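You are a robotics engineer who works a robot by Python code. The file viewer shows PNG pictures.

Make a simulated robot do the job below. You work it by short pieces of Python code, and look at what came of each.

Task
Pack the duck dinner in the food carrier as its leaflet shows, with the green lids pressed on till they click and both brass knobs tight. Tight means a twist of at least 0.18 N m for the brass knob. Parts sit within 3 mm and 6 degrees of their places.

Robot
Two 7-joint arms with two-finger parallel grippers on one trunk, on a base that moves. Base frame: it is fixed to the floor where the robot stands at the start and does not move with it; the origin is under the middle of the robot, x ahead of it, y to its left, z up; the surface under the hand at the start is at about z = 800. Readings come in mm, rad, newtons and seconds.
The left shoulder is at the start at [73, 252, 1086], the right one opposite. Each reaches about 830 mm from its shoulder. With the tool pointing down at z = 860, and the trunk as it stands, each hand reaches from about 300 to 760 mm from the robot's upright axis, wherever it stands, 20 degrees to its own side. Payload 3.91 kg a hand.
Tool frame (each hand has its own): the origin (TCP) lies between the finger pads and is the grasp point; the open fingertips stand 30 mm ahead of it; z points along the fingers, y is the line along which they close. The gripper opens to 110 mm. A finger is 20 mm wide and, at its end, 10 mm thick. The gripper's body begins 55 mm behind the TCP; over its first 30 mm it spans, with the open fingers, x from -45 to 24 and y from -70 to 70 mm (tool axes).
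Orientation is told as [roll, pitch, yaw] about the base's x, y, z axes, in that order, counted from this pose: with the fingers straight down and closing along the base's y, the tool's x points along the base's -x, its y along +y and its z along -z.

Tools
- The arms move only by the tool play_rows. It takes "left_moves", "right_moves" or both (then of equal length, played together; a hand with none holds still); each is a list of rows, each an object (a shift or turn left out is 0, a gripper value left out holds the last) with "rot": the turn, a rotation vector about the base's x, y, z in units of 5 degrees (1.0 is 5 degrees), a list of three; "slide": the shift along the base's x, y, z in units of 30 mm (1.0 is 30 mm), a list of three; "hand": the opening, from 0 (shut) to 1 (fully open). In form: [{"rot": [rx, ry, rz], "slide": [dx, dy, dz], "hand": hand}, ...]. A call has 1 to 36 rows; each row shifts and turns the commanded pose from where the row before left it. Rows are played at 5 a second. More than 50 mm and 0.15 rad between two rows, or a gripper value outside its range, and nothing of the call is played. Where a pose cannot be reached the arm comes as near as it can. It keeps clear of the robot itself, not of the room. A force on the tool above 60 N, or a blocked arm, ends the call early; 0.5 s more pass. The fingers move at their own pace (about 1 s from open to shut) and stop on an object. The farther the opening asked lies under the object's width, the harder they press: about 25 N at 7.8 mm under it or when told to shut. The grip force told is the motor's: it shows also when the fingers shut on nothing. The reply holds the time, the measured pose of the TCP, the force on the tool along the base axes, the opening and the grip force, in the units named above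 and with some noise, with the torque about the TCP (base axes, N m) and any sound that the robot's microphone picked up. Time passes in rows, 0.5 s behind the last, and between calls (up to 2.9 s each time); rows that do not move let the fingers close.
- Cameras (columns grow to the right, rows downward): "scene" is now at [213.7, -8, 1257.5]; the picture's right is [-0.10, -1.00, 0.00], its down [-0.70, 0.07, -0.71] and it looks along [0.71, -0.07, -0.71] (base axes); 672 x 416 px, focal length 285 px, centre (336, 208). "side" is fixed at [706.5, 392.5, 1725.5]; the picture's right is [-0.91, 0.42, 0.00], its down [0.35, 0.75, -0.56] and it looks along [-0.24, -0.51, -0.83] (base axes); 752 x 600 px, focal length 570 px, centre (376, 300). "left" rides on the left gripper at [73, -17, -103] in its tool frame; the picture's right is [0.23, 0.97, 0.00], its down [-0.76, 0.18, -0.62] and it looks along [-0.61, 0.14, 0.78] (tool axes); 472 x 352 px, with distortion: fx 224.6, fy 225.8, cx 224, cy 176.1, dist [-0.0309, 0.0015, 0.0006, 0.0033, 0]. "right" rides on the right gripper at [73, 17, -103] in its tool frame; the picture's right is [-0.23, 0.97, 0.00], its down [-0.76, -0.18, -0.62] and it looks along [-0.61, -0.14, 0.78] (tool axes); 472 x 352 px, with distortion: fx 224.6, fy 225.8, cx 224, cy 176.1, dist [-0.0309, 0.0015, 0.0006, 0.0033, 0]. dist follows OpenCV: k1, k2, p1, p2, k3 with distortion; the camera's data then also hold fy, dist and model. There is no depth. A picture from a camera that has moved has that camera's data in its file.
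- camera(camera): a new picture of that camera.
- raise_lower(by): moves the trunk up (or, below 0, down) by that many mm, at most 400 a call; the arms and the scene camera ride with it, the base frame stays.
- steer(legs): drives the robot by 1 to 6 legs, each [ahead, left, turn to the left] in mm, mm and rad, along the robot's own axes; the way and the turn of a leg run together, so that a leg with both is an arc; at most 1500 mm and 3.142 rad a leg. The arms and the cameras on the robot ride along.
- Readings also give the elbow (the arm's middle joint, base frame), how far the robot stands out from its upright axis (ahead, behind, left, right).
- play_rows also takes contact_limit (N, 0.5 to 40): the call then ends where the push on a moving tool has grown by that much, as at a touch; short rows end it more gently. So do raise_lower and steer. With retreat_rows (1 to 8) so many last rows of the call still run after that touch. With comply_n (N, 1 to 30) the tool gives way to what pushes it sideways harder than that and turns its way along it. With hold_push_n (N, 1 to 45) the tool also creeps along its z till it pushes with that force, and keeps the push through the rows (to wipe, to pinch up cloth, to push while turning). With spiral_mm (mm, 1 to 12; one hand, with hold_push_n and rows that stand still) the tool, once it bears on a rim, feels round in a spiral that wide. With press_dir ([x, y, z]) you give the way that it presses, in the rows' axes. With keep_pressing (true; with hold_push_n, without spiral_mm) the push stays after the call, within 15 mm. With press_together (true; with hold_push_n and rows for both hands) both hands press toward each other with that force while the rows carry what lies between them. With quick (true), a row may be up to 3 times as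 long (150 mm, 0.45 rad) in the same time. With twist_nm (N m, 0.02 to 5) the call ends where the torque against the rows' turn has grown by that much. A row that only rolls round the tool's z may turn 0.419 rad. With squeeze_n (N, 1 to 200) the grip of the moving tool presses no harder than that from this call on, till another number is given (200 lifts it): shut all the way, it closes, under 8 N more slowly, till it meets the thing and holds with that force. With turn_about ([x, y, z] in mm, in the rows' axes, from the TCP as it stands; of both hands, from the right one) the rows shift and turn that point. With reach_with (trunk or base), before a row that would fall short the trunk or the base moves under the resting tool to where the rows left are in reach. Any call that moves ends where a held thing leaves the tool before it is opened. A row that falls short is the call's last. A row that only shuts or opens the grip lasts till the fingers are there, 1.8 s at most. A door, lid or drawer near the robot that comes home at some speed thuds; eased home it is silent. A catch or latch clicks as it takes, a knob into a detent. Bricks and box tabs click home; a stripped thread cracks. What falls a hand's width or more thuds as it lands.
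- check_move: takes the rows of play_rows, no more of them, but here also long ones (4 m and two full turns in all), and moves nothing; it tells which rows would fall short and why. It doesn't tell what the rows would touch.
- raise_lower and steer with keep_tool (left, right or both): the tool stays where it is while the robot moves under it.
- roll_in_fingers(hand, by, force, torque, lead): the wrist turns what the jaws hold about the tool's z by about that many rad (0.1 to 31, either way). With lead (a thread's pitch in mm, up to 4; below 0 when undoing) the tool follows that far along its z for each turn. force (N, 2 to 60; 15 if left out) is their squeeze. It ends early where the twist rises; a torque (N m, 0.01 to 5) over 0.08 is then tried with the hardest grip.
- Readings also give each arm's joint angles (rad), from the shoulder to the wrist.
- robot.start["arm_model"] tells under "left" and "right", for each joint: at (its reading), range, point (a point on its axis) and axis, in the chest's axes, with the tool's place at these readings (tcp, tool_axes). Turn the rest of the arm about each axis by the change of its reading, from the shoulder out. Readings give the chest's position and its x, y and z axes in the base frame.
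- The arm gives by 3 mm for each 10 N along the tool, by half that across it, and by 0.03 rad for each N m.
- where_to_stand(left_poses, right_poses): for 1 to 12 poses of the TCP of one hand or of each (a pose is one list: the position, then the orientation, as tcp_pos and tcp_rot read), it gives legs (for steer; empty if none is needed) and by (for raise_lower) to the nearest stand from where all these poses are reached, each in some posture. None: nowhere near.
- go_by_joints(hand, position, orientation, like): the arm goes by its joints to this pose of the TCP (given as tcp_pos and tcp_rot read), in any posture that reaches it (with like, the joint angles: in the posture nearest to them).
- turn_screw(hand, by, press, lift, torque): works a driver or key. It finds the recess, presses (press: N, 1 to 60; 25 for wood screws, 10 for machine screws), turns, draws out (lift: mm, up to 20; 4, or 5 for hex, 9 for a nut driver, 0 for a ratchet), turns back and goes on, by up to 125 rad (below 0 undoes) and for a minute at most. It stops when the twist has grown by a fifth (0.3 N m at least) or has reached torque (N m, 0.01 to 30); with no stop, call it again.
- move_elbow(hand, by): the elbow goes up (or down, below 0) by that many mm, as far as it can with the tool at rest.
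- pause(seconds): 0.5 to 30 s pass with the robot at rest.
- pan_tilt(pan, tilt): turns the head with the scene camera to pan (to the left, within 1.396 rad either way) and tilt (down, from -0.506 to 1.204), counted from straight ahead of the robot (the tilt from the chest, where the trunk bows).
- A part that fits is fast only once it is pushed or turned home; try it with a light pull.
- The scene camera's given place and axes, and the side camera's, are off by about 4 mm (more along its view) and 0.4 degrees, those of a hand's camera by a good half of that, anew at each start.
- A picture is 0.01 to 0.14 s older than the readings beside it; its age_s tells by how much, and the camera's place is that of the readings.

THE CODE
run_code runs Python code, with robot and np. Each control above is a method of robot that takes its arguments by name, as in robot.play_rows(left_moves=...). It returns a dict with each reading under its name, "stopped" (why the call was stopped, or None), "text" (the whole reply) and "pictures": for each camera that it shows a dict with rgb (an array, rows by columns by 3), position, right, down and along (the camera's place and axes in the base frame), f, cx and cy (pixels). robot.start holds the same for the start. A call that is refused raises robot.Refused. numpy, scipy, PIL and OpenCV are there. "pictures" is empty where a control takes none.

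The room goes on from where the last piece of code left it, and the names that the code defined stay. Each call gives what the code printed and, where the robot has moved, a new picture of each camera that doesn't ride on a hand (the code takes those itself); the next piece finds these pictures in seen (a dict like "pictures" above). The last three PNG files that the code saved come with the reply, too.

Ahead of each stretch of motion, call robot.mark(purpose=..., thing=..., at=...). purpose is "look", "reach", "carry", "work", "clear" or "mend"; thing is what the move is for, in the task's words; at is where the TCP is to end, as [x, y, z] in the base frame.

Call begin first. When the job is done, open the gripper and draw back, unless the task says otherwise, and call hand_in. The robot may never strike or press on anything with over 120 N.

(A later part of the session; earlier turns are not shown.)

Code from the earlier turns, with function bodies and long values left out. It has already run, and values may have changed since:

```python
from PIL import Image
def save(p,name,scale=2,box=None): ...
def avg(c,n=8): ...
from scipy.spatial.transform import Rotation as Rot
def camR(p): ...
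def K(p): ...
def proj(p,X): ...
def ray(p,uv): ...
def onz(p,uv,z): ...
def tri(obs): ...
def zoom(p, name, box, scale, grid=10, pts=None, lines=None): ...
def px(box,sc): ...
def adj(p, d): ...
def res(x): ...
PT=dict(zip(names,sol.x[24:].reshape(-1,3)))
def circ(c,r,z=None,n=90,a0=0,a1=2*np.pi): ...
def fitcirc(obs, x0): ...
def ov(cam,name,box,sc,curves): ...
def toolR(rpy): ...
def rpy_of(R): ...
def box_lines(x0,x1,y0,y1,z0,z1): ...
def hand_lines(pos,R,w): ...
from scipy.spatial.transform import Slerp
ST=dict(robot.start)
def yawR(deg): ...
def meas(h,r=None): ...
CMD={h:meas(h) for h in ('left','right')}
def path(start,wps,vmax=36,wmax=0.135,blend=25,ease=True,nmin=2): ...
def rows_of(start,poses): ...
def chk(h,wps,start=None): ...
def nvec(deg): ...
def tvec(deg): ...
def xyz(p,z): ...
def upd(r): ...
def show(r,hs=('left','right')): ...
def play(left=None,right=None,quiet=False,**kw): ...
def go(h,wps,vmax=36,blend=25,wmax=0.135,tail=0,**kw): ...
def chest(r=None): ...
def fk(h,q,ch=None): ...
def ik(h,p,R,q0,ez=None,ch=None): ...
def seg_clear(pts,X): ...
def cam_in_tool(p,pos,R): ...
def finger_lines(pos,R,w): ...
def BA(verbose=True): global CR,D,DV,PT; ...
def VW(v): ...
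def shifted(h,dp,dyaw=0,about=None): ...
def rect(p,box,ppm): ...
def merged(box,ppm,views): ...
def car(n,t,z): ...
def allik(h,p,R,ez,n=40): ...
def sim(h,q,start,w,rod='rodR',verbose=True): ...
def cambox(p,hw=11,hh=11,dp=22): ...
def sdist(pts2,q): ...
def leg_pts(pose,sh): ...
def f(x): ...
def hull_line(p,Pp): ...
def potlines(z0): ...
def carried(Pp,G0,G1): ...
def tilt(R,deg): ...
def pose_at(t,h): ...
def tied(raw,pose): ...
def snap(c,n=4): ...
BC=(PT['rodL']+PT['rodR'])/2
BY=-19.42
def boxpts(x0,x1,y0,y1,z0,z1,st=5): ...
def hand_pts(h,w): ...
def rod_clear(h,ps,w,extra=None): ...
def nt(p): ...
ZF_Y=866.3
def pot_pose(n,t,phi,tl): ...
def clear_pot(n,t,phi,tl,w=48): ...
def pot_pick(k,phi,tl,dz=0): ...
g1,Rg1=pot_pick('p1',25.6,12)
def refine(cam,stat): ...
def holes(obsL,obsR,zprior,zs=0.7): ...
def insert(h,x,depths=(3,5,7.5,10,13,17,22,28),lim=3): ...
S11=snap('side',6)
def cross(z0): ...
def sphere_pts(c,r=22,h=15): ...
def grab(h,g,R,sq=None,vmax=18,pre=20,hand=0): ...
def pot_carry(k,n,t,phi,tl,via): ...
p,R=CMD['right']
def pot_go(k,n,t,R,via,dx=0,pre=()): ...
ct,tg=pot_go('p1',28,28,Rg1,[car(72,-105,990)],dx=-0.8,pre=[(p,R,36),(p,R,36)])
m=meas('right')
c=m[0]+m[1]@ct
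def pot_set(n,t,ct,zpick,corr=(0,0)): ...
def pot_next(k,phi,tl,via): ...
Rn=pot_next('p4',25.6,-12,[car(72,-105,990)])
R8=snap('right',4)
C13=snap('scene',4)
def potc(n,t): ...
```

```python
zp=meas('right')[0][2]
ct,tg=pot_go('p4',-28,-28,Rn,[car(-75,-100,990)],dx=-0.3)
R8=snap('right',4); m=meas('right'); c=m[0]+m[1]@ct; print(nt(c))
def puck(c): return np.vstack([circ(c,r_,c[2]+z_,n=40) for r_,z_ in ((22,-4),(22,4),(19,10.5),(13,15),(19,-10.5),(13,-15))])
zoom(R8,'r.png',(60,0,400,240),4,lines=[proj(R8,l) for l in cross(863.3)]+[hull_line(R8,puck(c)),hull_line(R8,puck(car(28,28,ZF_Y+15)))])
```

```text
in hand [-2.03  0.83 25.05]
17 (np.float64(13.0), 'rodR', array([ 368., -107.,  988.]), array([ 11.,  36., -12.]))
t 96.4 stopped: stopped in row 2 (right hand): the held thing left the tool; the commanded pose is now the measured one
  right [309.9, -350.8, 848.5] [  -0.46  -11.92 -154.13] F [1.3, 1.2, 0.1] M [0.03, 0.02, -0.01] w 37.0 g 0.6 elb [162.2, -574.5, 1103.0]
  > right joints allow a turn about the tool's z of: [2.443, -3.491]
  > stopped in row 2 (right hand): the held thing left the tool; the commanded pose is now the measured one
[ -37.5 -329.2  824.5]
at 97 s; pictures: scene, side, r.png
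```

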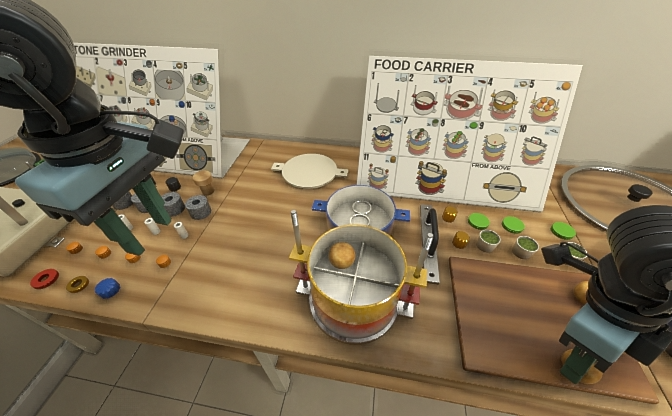

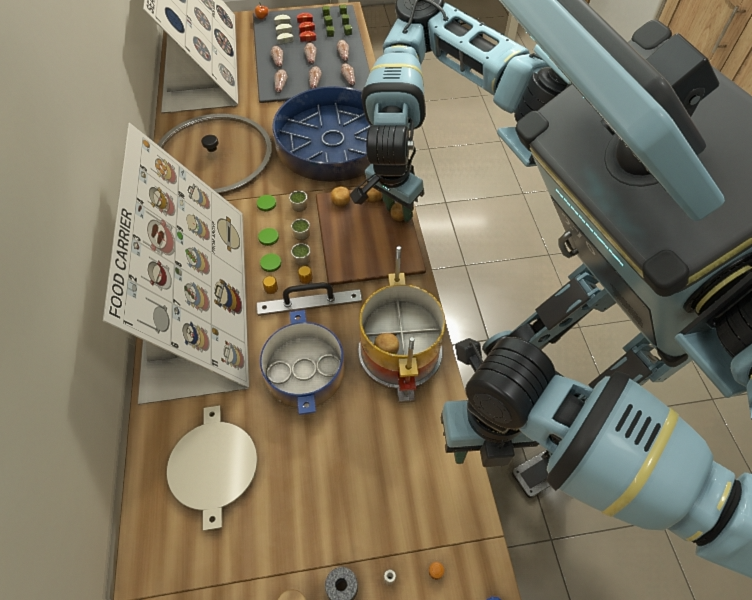

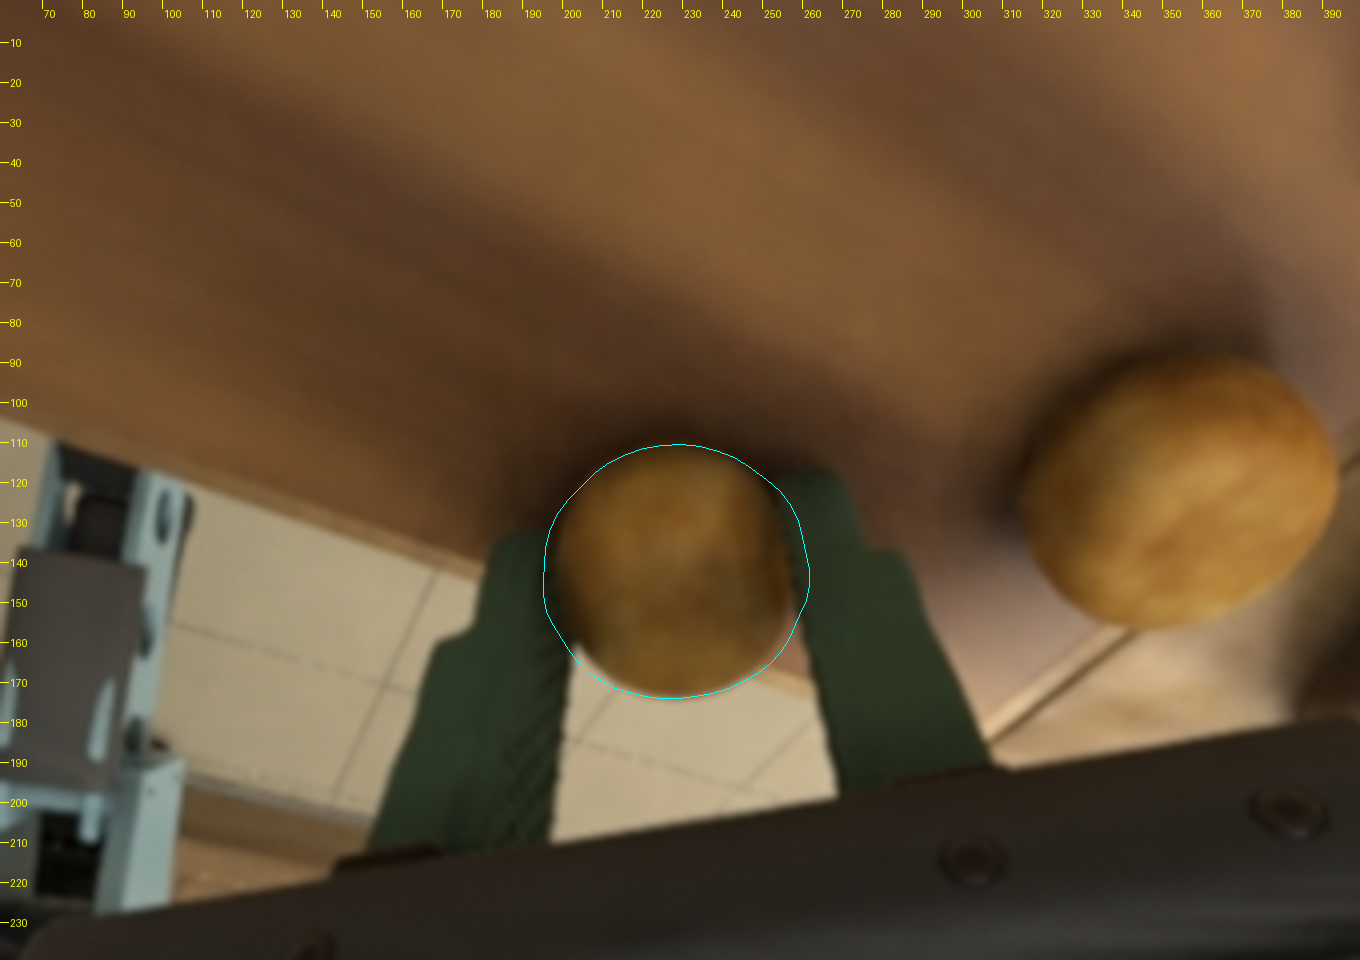

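```python
CMD['right']=(meas('right')[0],Rn); p,R=CMD['right']
robot.mark(purpose='reach',thing='potato',at=p.tolist())
r=play(right=[(p,R,0),(p,R,0)],squeeze_n=3)
zp=meas('right')[0][2]
if r['right_width']>33:
    ct,tg=pot_go('p4',-28,-28,Rn,[car(-75,-100,990)],dx=0)
R8=snap('right',4); m=meas('right'); c=m[0]+m[1]@ct; print(nt(c))
zoom(R8,'r.png',(60,0,400,240),4,lines=[proj(R8,l) for l in cross(863.3)]+[hull_line(R8,puck(c)),hull_line(R8,puck(car(28,28,ZF_Y+15)))])
```

```text
t 97.6 stopped: None
  right [309.7, -350.9, 849.1] [  -0.29  -11.86 -154.07] F [0.5, -0.9, 0.1] M [0.0, 0.0, -0.02] w 35.4 g 1.6 elb [159.3, -574.5, 1100.7]
  > left_mean force: [0.04, 0.06, 0.0]
  > right_mean force: [-0.25, -0.01, -0.43]
  > right joints allow a turn about the tool's z of: [2.443, -3.491]
in hand [-1.97  0.6  25.34]
17 (np.float64(13.0), 'rodR', array([ 368., -108.,  988.]), array([ 11.,  36., -12.]))
t 101.4 stopped: None
  right [418.0, -71.2, 919.9] [  -0.29  -11.97 -154.07] F [-0.4, 0.6, -0.9] M [-0.03, -0.01, -0.02] w 35.6 g 1.8 elb [379.9, -348.4, 1165.6]
  > right joints allow a turn about the tool's z of: [2.618, -4.014]
[-28.2 -29.5 895.5]
at 101 s; pictures: scene, side, r.png
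```

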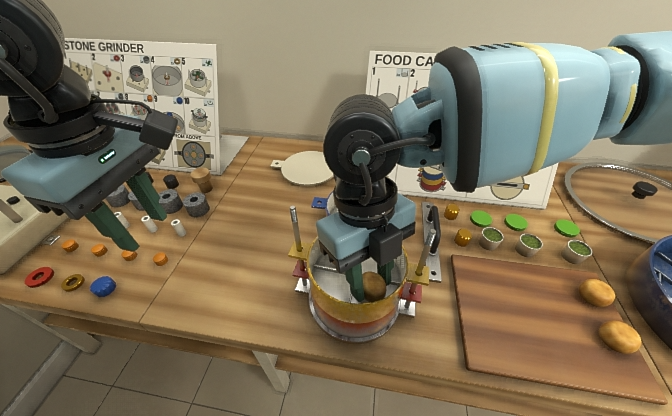

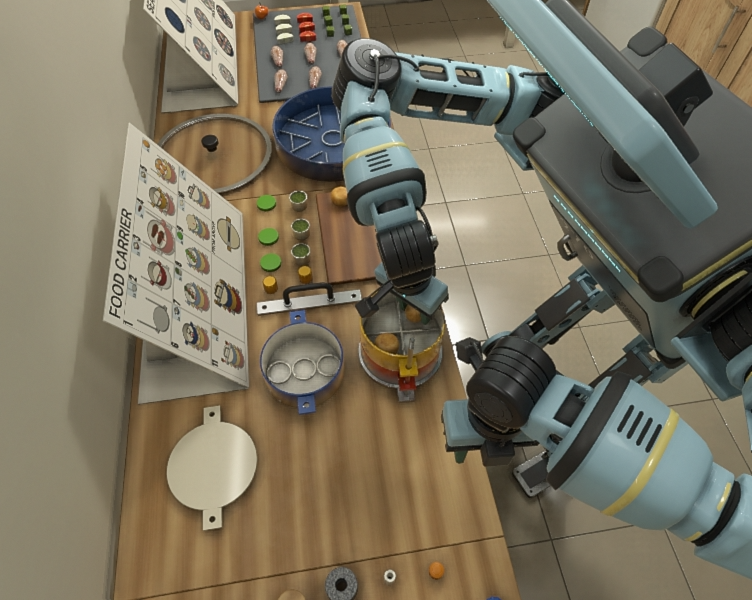

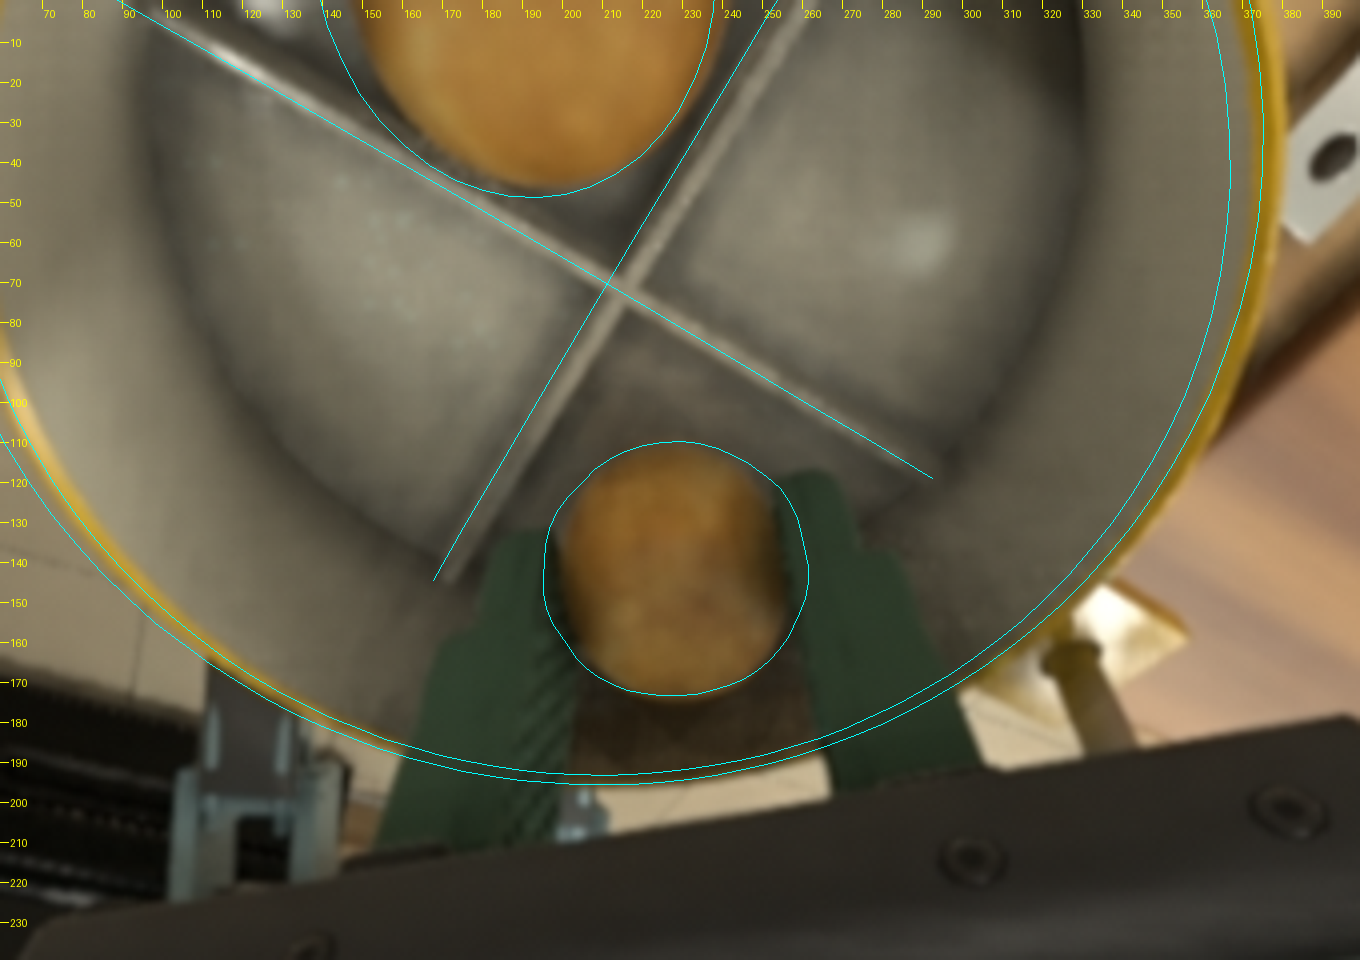

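```python
print(R8['raw']['given']-R8['raw']['position'], (R8['raw']['given']-R8['raw']['position'])@tvec(BY))
def pot_next(k,phi,tl,via):
    p,R=CMD['right']; g,Rn=pot_pick(k,phi,tl)
    Rm=Slerp([0,1],Rot.from_matrix(np.array([R,Rn])))([0.25]).as_matrix()[0]
    wp=[(xyz(p,985),R,None)]+[(v,Rm,None) for v in via]+[(xyz(g,940),Rn,56),(g+[0,0,30],Rn,56)]
    pc=path((p,R),wp,blend=35,vmax=33); c=rod_clear('right',pc,52); print(len(pc),c); assert c[0]>7
    robot.mark(purpose='clear',thing='potato',at=xyz(p,985).tolist())
    play(right=[(p,R,50),(p,R,50),(p,R,50)],quiet=True,squeeze_n=12)
    robot.mark(purpose='reach',thing='potato',at=g.tolist())
    r=play(right=pc+path((pc[-1][0],Rn),[(g,Rn,None)],vmax=15,ease=False)+[(g,Rn,None),(g,Rn,0),(g,Rn,0),(g,Rn,0)],squeeze_n=3)
    return Rn
pot_set(-28,-28,ct,zp,corr=(0,-1.7))
Rn=pot_next('p2',115.6,-12,[car(-75,-105,990)])
zp=meas('right')[0][2]
if 33<ST['right_width']<43:
    ct,tg=pot_go('p2',28,-28,Rn,[car(75,-100,990)],dx=-0.3)
R8=snap('right',4); m=meas('right'); c=m[0]+m[1]@ct; print(nt(c))
zoom(R8,'r.png',(60,0,400,240),4,lines=[proj(R8,l) for l in cross(863.3)]+[hull_line(R8,puck(c))]+[hull_line(R8,puck(car(a,b,ZF_Y+15))) for a,b in ((28,28),(-28,-28))])
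```

```text
[0.18 0.26 0.88] 0.3072550064684668
t 102.7 stopped: None
  right [418.3, -70.5, 907.5] [  -0.23  -11.86 -154.18] F [0.0, -0.8, 2.0] M [-0.08, -0.01, 0.03] w 35.6 g 2.3 elb [384.0, -343.8, 1161.3]
  > right joints allow a turn about the tool's z of: [2.618, -4.014]
set at [-28.1 -28.7 883.1]
19 (np.float64(8.5), 'rodR', array([403., -82., 984.]), array([11., 41.,  4.]))
t 110.8 stopped: None
  right [398.5, -442.4, 851.8] [ -0.63 -11.75 -64.06] F [0.0, -0.2, 0.3] M [0.0, -0.01, 0.01] w 36.9 g 2.7 elb [135.1, -581.2, 1083.4]
  > left_mean force: [0.01, 0.0, -0.07]
  > right_mean force: [0.03, 0.09, 0.15]
  > right joints allow a turn about the tool's z of: [4.189, -1.571]
in hand [-0.57  1.74 27.78]
19 (np.float64(12.9), 'rodR', array([462., -86., 953.]), array([-24., -58., -55.]))
t 115.0 stopped: None
  right [461.4, -85.8, 923.6] [ -0.34 -11.92 -64.  ] F [-0.7, -0.3, 0.3] M [-0.01, 0.01, -0.02] w 36.9 g 2.7 elb [386.6, -351.0, 1151.9]
  > right joints allow a turn about the tool's z of: [3.491, -2.443]
[ 27.3 -28.5 896.6]
at 115 s; pictures: scene, side, r.png
```

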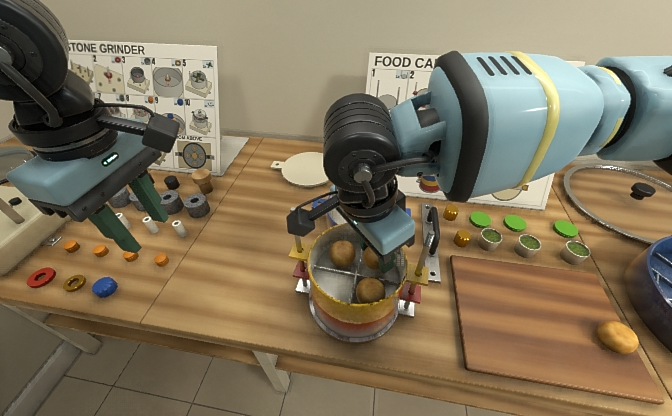

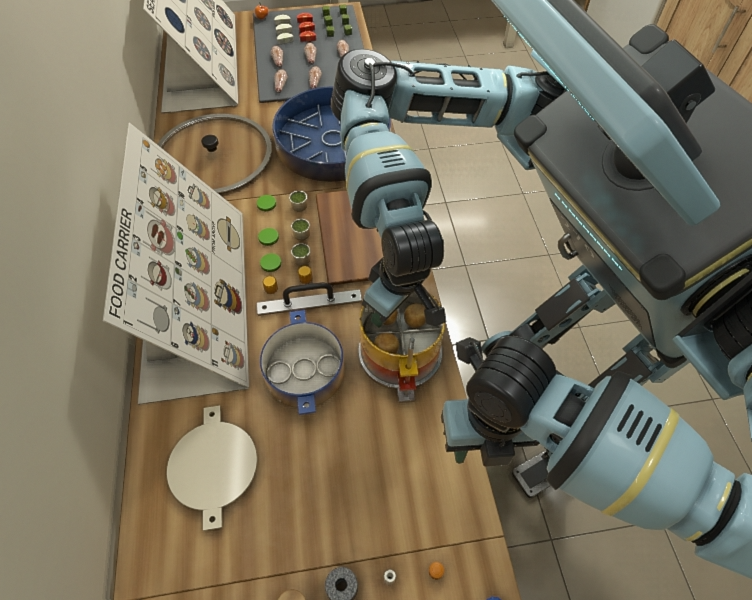

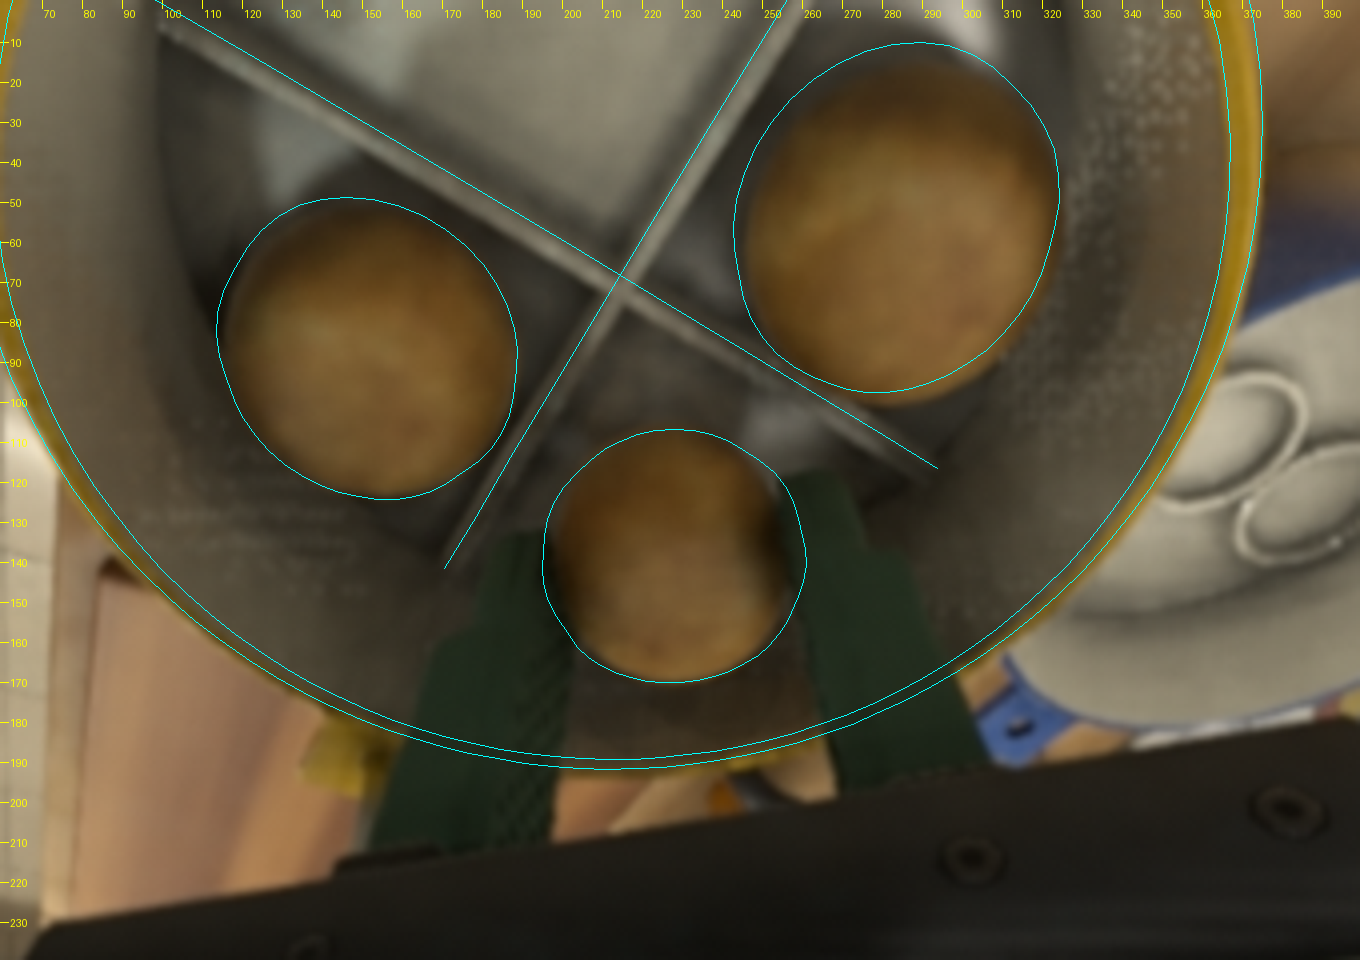

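```python
pot_set(28,-28,ct,zp,corr=(0.8,-0.7))
Rn=pot_next('p3',115.6,12,[car(75,-105,990)])
zp=meas('right')[0][2]
if 33<ST['right_width']<43:
    ct,tg=pot_go('p3',-28,28,Rn,[car(-78,-95,990)],dx=-0.5)
R8=snap('right',4); m=meas('right'); c=m[0]+m[1]@ct; print(nt(c))
zoom(R8,'r.png',(60,0,400,240),4,lines=[proj(R8,l) for l in cross(863.3)]+[hull_line(R8,puck(c))]+[hull_line(R8,puck(car(a,b,ZF_Y+15))) for a,b in ((28,28),(-28,-28),(28,-28))])
```

```text
t 116.3 stopped: None
  right [462.1, -87.9, 907.5] [ -0.34 -11.92 -64.  ] F [-0.5, 0.1, -0.1] M [-0.02, -0.01, -0.03] w 36.9 g 2.4 elb [387.7, -351.7, 1138.9]
  > right joints allow a turn about the tool's z of: [3.491, -2.443]
set at [ 28.6 -30.3 880.5]
19 (np.float64(7.7), 'rodR', array([ 473., -131.,  987.]), array([ 11., -41., -12.]))
t 124.4 stopped: None
  right [334.6, -432.2, 851.6] [ -0.17  12.09 -64.11] F [-0.7, -0.6, -0.1] M [0.01, -0.01, 0.0] w 37.2 g 2.9 elb [71.9, -585.0, 1078.8]
  > left_mean force: [0.09, 0.13, 0.01]
  > right_mean force: [0.07, 0.1, -0.01]
  > right joints allow a turn about the tool's z of: [4.538, -1.396]
in hand [-1.59  1.1  27.17]
21 (np.float64(10.0), 'rodL', array([432., -23., 954.]), array([ 24.,  58., -55.]))
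t 129.0 stopped: None
  right [432.0, -23.5, 923.2] [ -0.17  12.09 -64.11] F [0.0, -0.4, 0.3] M [0.02, -0.01, 0.0] w 37.3 g 2.7 elb [383.5, -358.0, 1138.1]
  > right joints allow a turn about the tool's z of: [4.189, -2.443]
[-28.4  27.7 896.2]
at 129 s; pictures: scene, side, r.png
```

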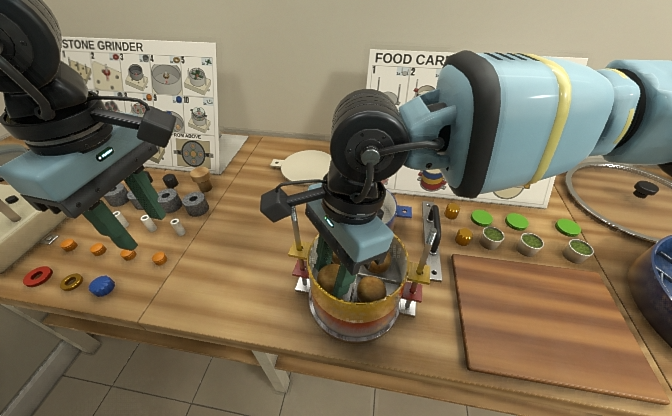

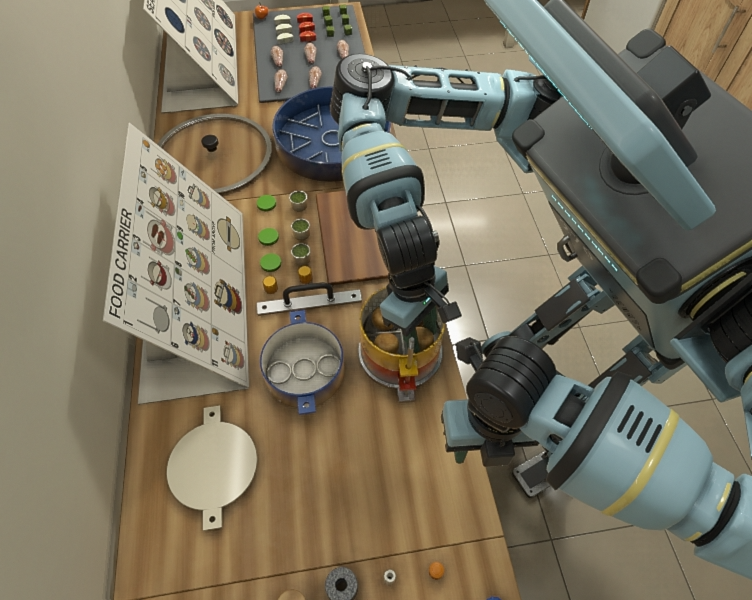

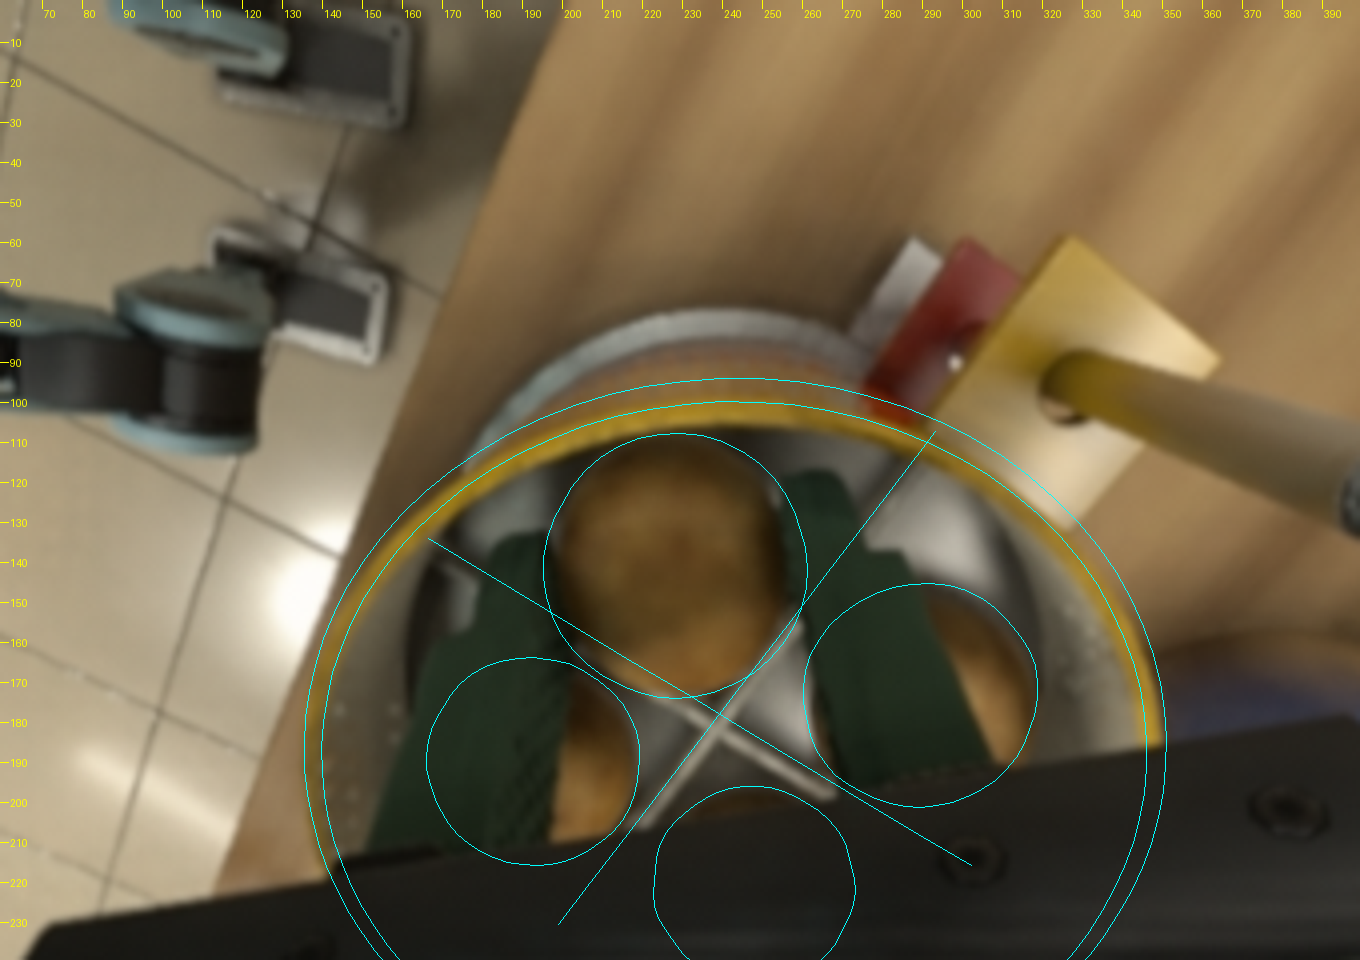

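```python
S13=snap('side',8); C13=snap('scene',6)
L_=cross(863.3)+[circ(PT[k],3) for k in('rodL','rodR')]+[circ(BC,76,811)]
i1=ov(S13,None,(350,240,460,410),6,L_); i2=ov(S11,None,(350,240,460,410),6,L_)
im=Image.new('RGB',(i1.width*2,i1.height)); im.paste(i1,(0,0)); im.paste(i2,(i1.width,0)); im.save('s.png')
zoom(C13,'c.png',(275,200,445,350),8,lines=[proj(C13,l) for l in L_+finger_lines(*meas('right'),37.3)+[circ(PT['hanN'],5)]])
```

```text
at 129 s; pictures: s.png, c.png
```

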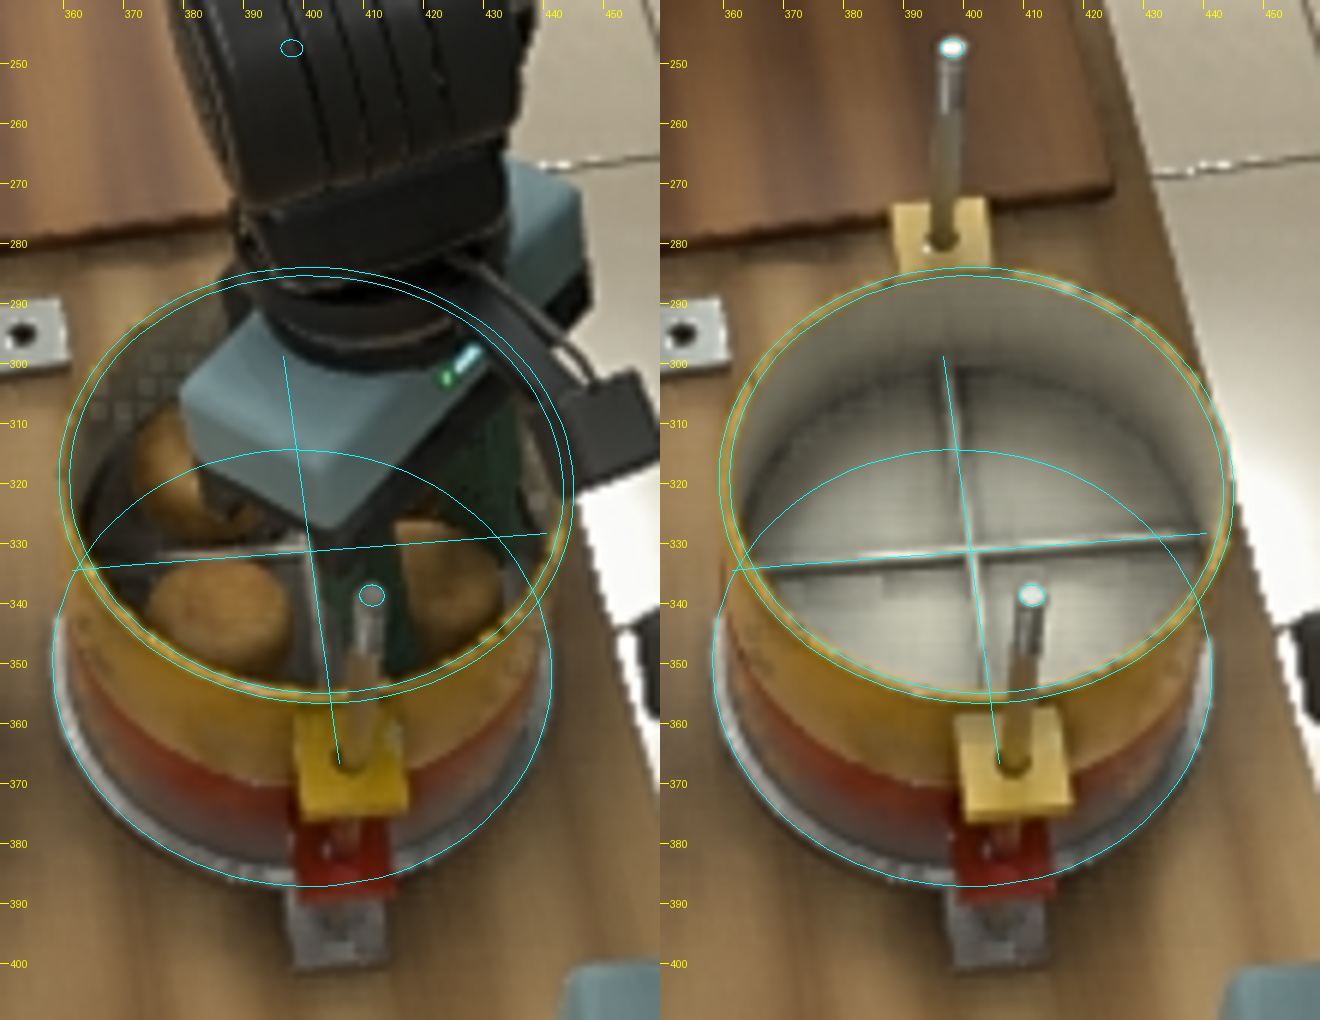

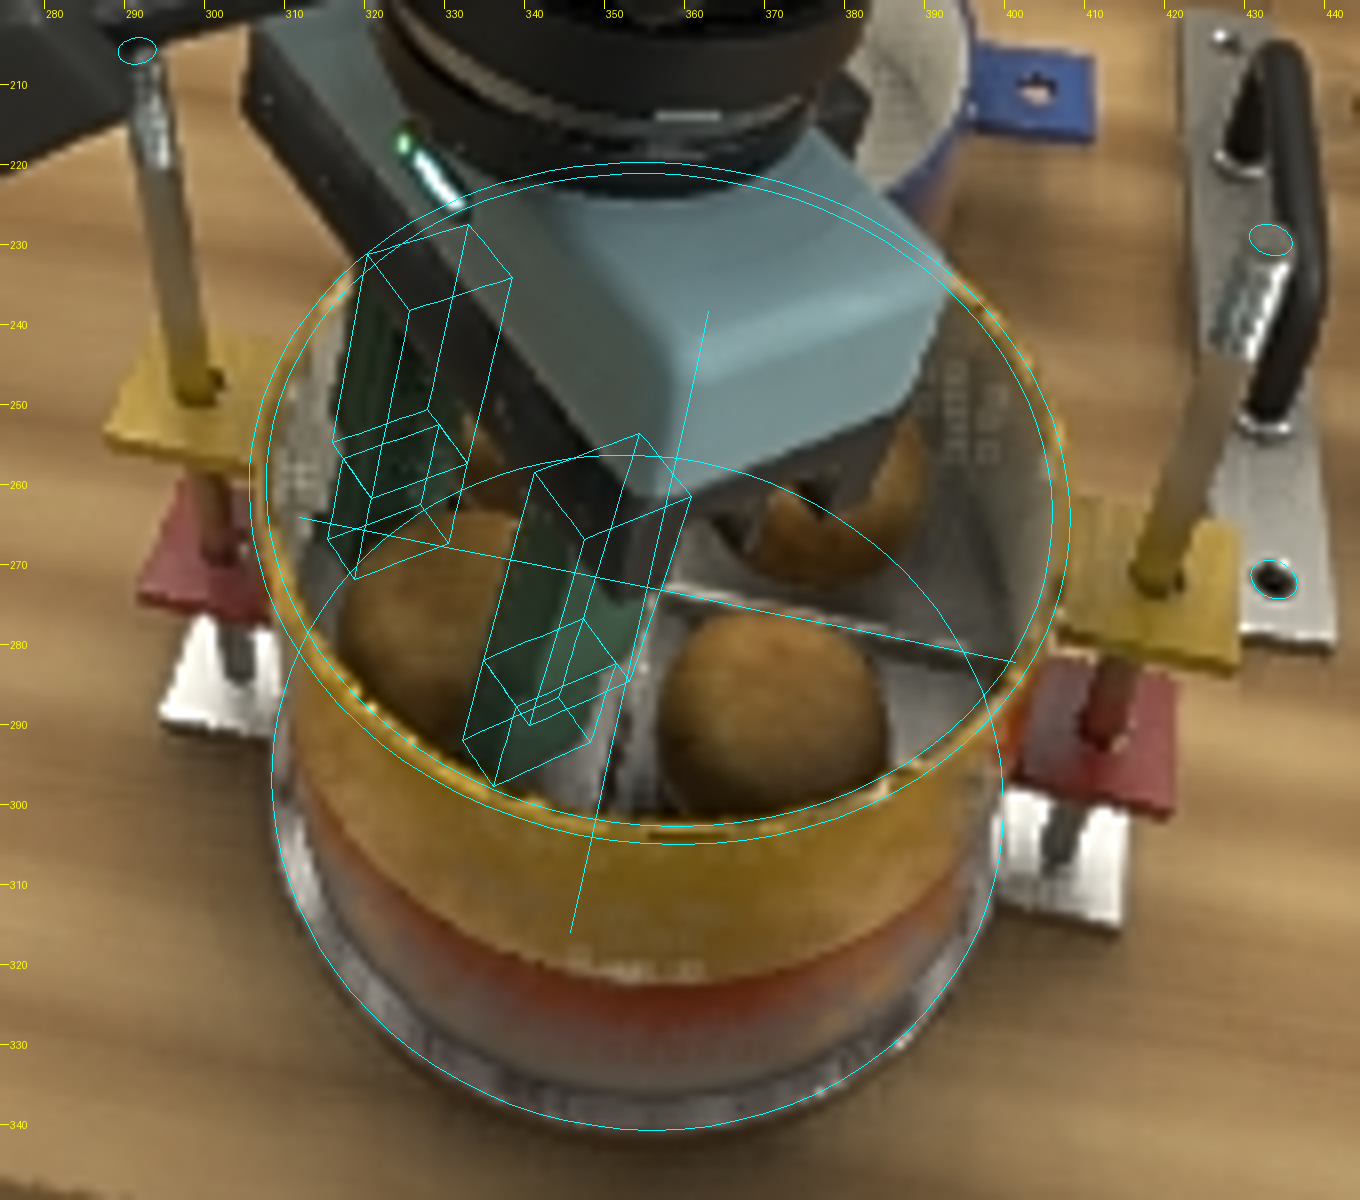

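```python
pot_set(-28,28,ct,zp,corr=(1.0,-1.1))
p,R=CMD['right']; Rc=yawR(-64)
hc=xyz(PT['cup1'],885)
wp=[(xyz(p,992),R,None),(car(20,0,1000),yawR(-64),None),(car(80,-95,995),yawR(-64),None),(xyz(hc,940),Rc,50),(hc,Rc,50)]
pc=path((p,R),wp,blend=35,vmax=33); c=rod_clear('right',pc,52); print(len(pc),c); assert c[0]>7
robot.mark(purpose='clear',thing='potato',at=hc.tolist())
r=play(right=[(p,R,50),(p,R,50),(p,R,50)]+pc,squeeze_n=12)
C14=snap('scene',6); S14=snap('side',8); R9=snap('right',6)
pk=[puck(car(a,b,ZF_Y+15)) for a in (28,-28) for b in (28,-28)]
zoom(C14,'c.png',(295,215,420,320),9,lines=[hull_line(C14,q) for q in pk]+[proj(C14,l) for l in cross(863.3)])
zoom(S14,'s.png',(355,278,450,362),11,lines=[hull_line(S14,q) for q in pk]+[proj(S14,l) for l in cross(863.3)])
zoom(R9,'r.png',(0,0,472,240),3.2,pts=proj(R9,[PT[k] for k in PT if k[:3] in ('cup','lid','han')]))
```

```text
t 130.3 stopped: None
  right [432.3, -24.7, 908.0] [ -0.17  12.09 -64.11] F [-0.4, 1.4, -0.5] M [-0.02, 0.0, -0.01] w 37.3 g 2.9 elb [383.8, -360.1, 1132.4]
  > right joints allow a turn about the tool's z of: [4.189, -2.443]
set at [-27.7  26.7 881. ]
17 (np.float64(11.1), 'rodL', array([433., -24., 916.]), array([ 24.,  58., -55.]))
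t 134.9 stopped: None
  right [533.8, -337.5, 886.9] [ -0.34   0.11 -63.71] F [0.2, -0.6, 1.0] M [0.0, 0.01, -0.02] w 50.2 g 0.1 elb [283.5, -511.0, 1110.2]
  > right joints allow a turn about the tool's z of: [4.363, -1.571]
at 135 s; pictures: scene, side, c.png, s.png, r.png
```

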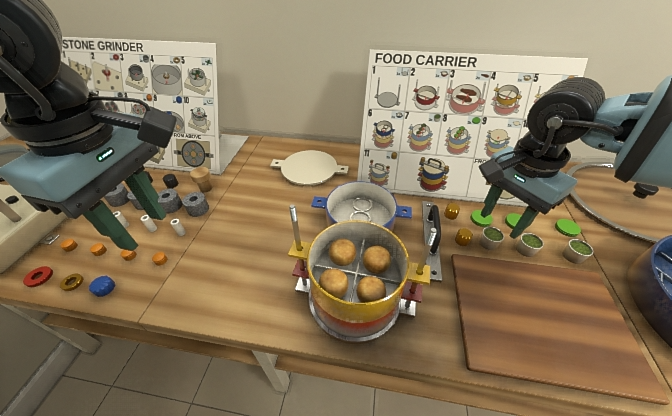

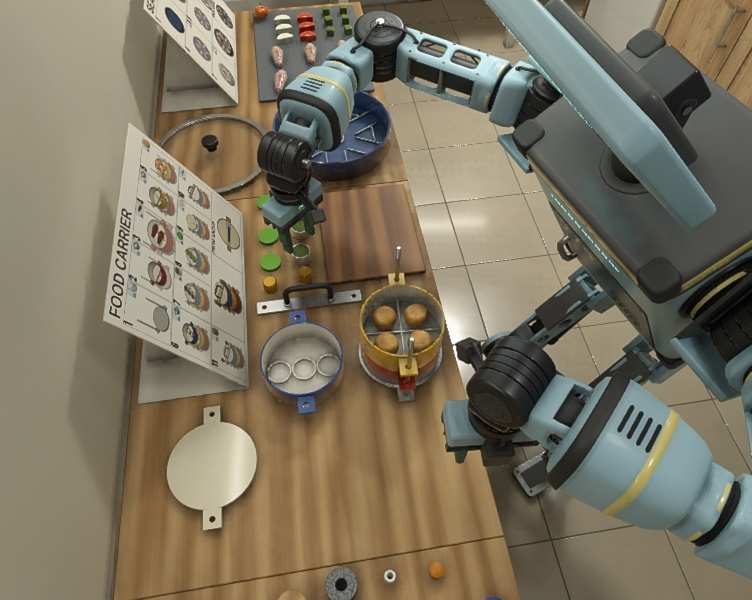

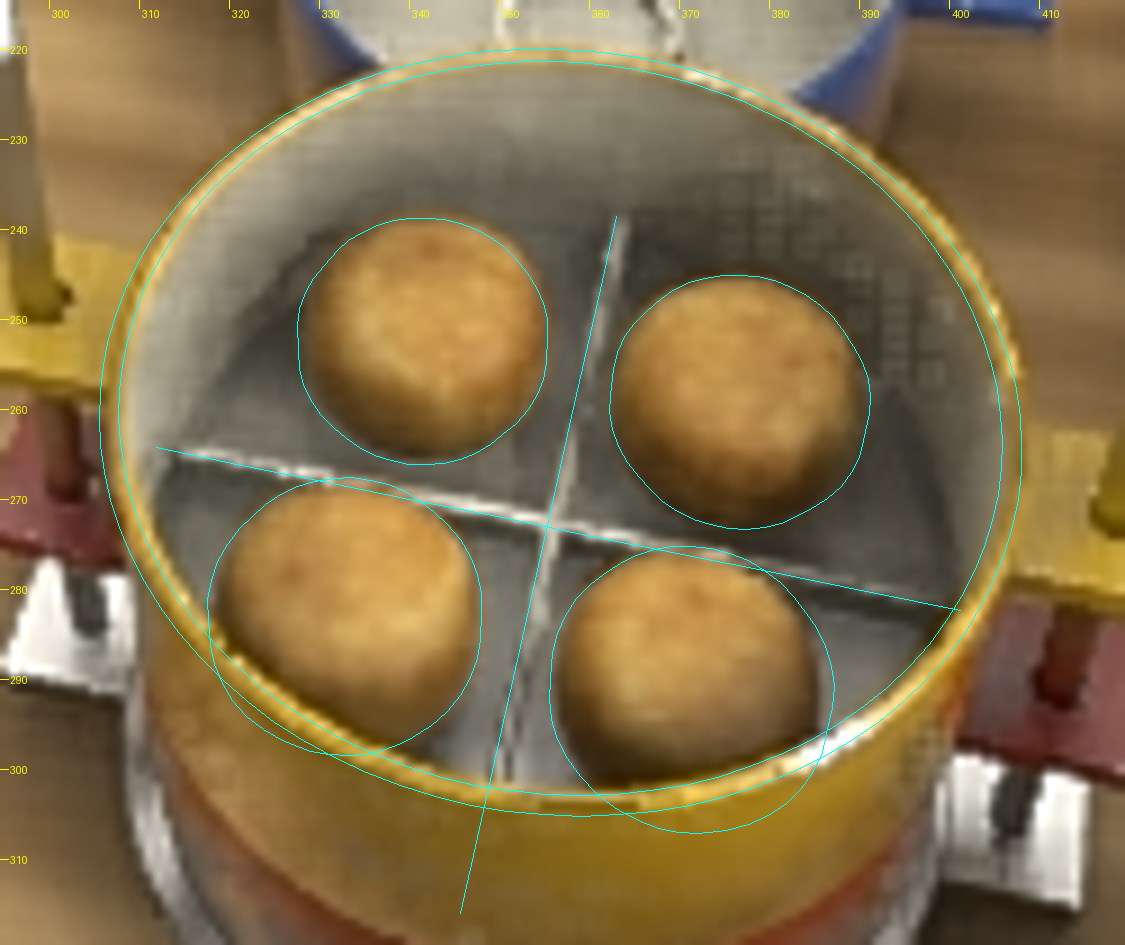

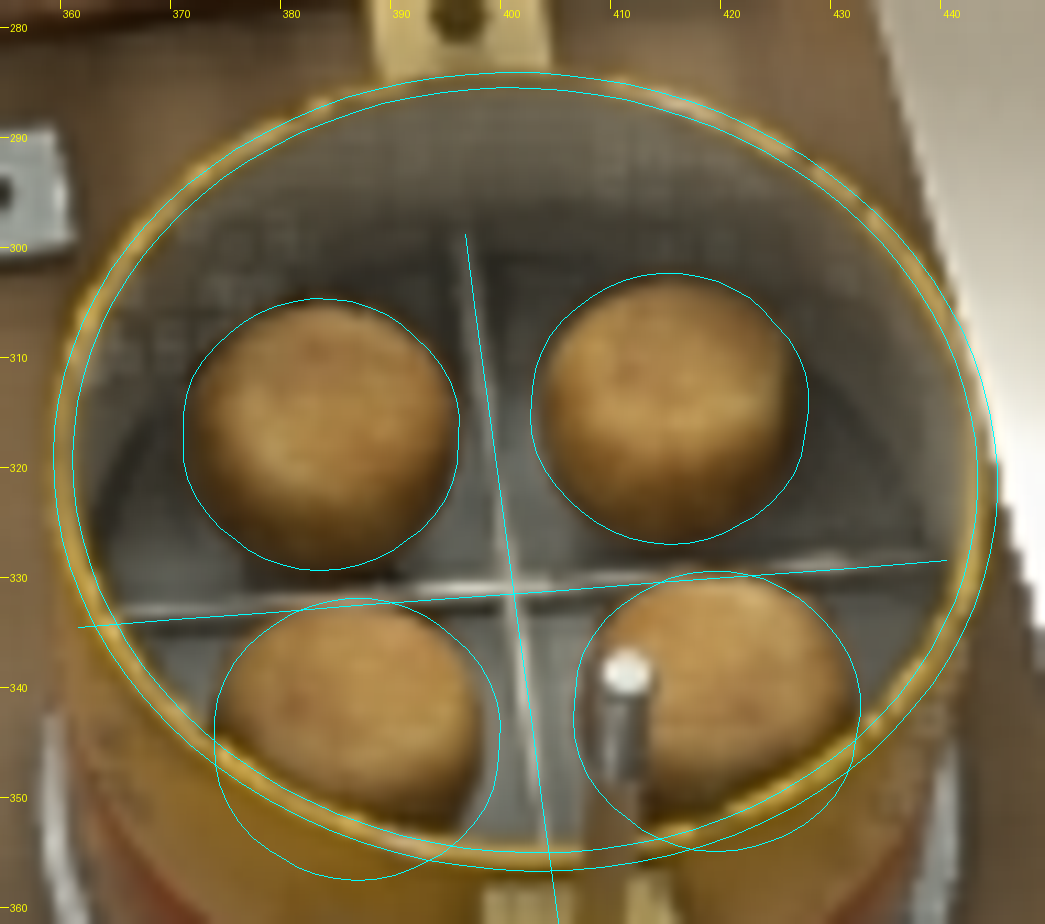

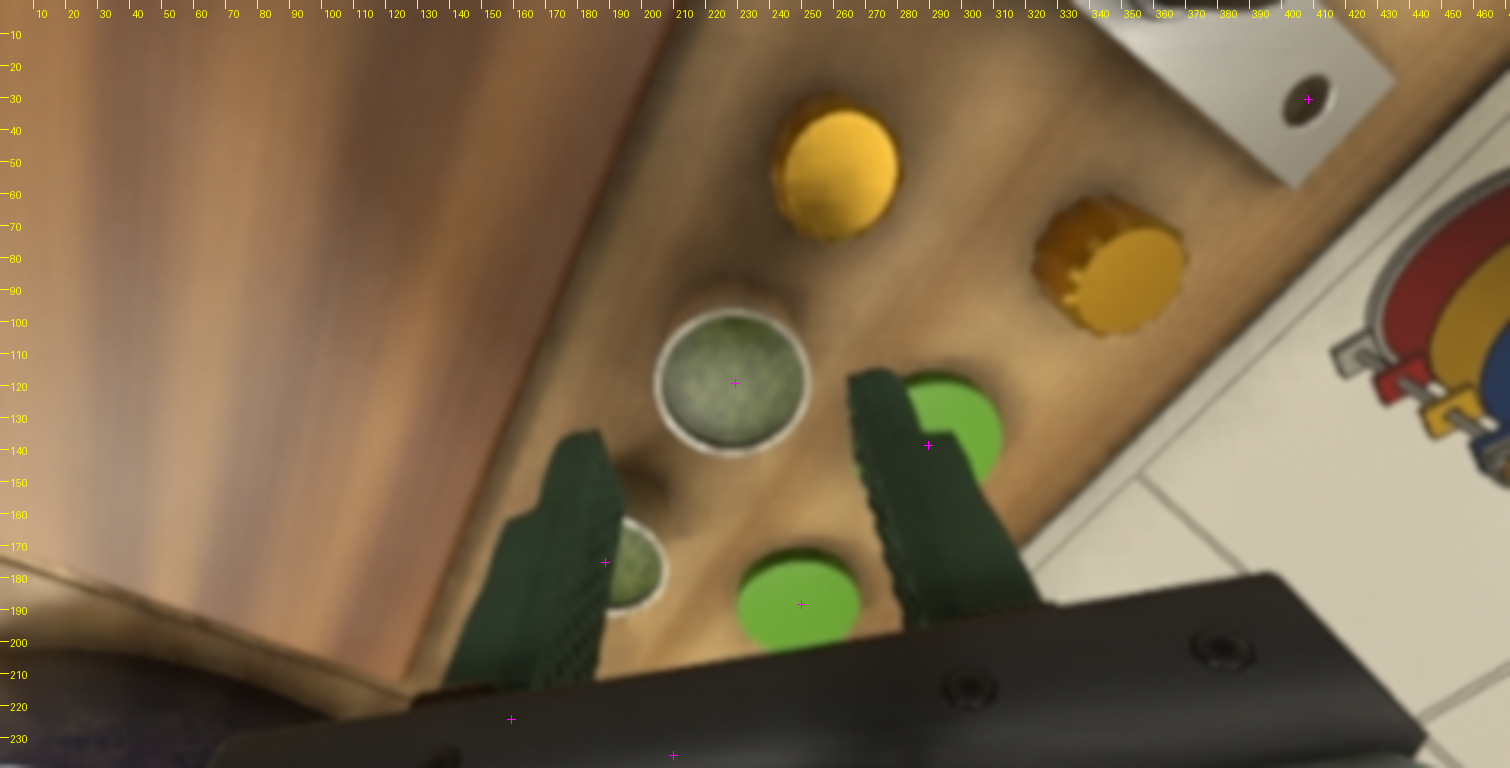

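```python
bc=(PT['bluL']+PT['bluR'])/2; YB=-15.5
gU=xyz(bc+70.5*nvec(YB+135),851.5); RU=yawR(YB+45)
dU=xyz(BC+70.5*nvec(BY+135),1018); RdU=yawR(BY+45)
wa=[(xyz(gU,1000)+[0,40,0],yawR(40),20),(xyz(gU,950),RU,20),(xyz(gU,893),RU,20)]
pa=path(CMD['left'],wa,blend=40); print(rod_clear('left',pa+[(gU,RU,None)],20))
wp=[(xyz(gU,1075),RU,None),(xyz(dU,1075),RdU,None),(dU,RdU,None)]
print(chk('left',wa+[(gU,RU)]+wp+[(xyz(dU,966),RdU)]))
q=sim('left',ST['left_joint angles'],CMD['left'],wa+[(gU,RU)]+wp+[(xyz(dU,966),RdU)],rod='rodL')
X=gU+hand_pts('left',20)@RU.T; lo=X[X[:,2]<918]; print('stack clearance',np.hypot(*(lo[:,:2]-BC[:2]).T).min()-72)
```

```text
(np.float64(58.0), 'rodL', array([587., -23., 961.]), array([ 24.,  58., -55.]))
every row is in reach
[ 587.    7. 1000.] 0.0 [ 2.41  0.08 -1.73  1.09 -1.25  1.6  -1.45] [ 395.  249. 1173.] [ 94. 202.]
[587. -33. 950.] 0.0 [ 2.32 -0.03 -1.75  1.01 -1.3   1.53 -1.61] [ 400.  213. 1144.] [112. 153.]
[587. -33. 893.] 0.0 [ 2.24 -0.03 -1.79  1.03 -1.35  1.44 -1.6 ] [ 404.  214. 1115.] [103. 111.]
[587. -33. 852.] 0.0 [ 2.17 -0.04 -1.83  1.02 -1.38  1.38 -1.6 ] [ 406.  212. 1093.] [104.  82.]
[ 587.  -33. 1075.] 0.0 [ 2.5  -0.11 -1.66  0.78 -1.21  1.75 -1.72] [ 379.  186. 1200.] [172. 240.]
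[ 417.    8. 1075.] 0.0 [ 2.6   0.26 -1.56  1.73 -1.08  1.62 -1.21] [ 365.  310. 1235.] [ 34. 273.]
[ 417.    8. 1018.] 0.0 [ 2.52  0.27 -1.63  1.82 -1.17  1.53 -1.17] [ 376.  314. 1210.] [  9. 219.]
[417.   8. 966.] 0.0 [ 2.45  0.27 -1.7   1.87 -1.27  1.45 -1.14] [ 385.  313. 1186.] [ -3. 170.]
stack clearance 36.40867843269811
at 135 s; pictures: scene, side
```

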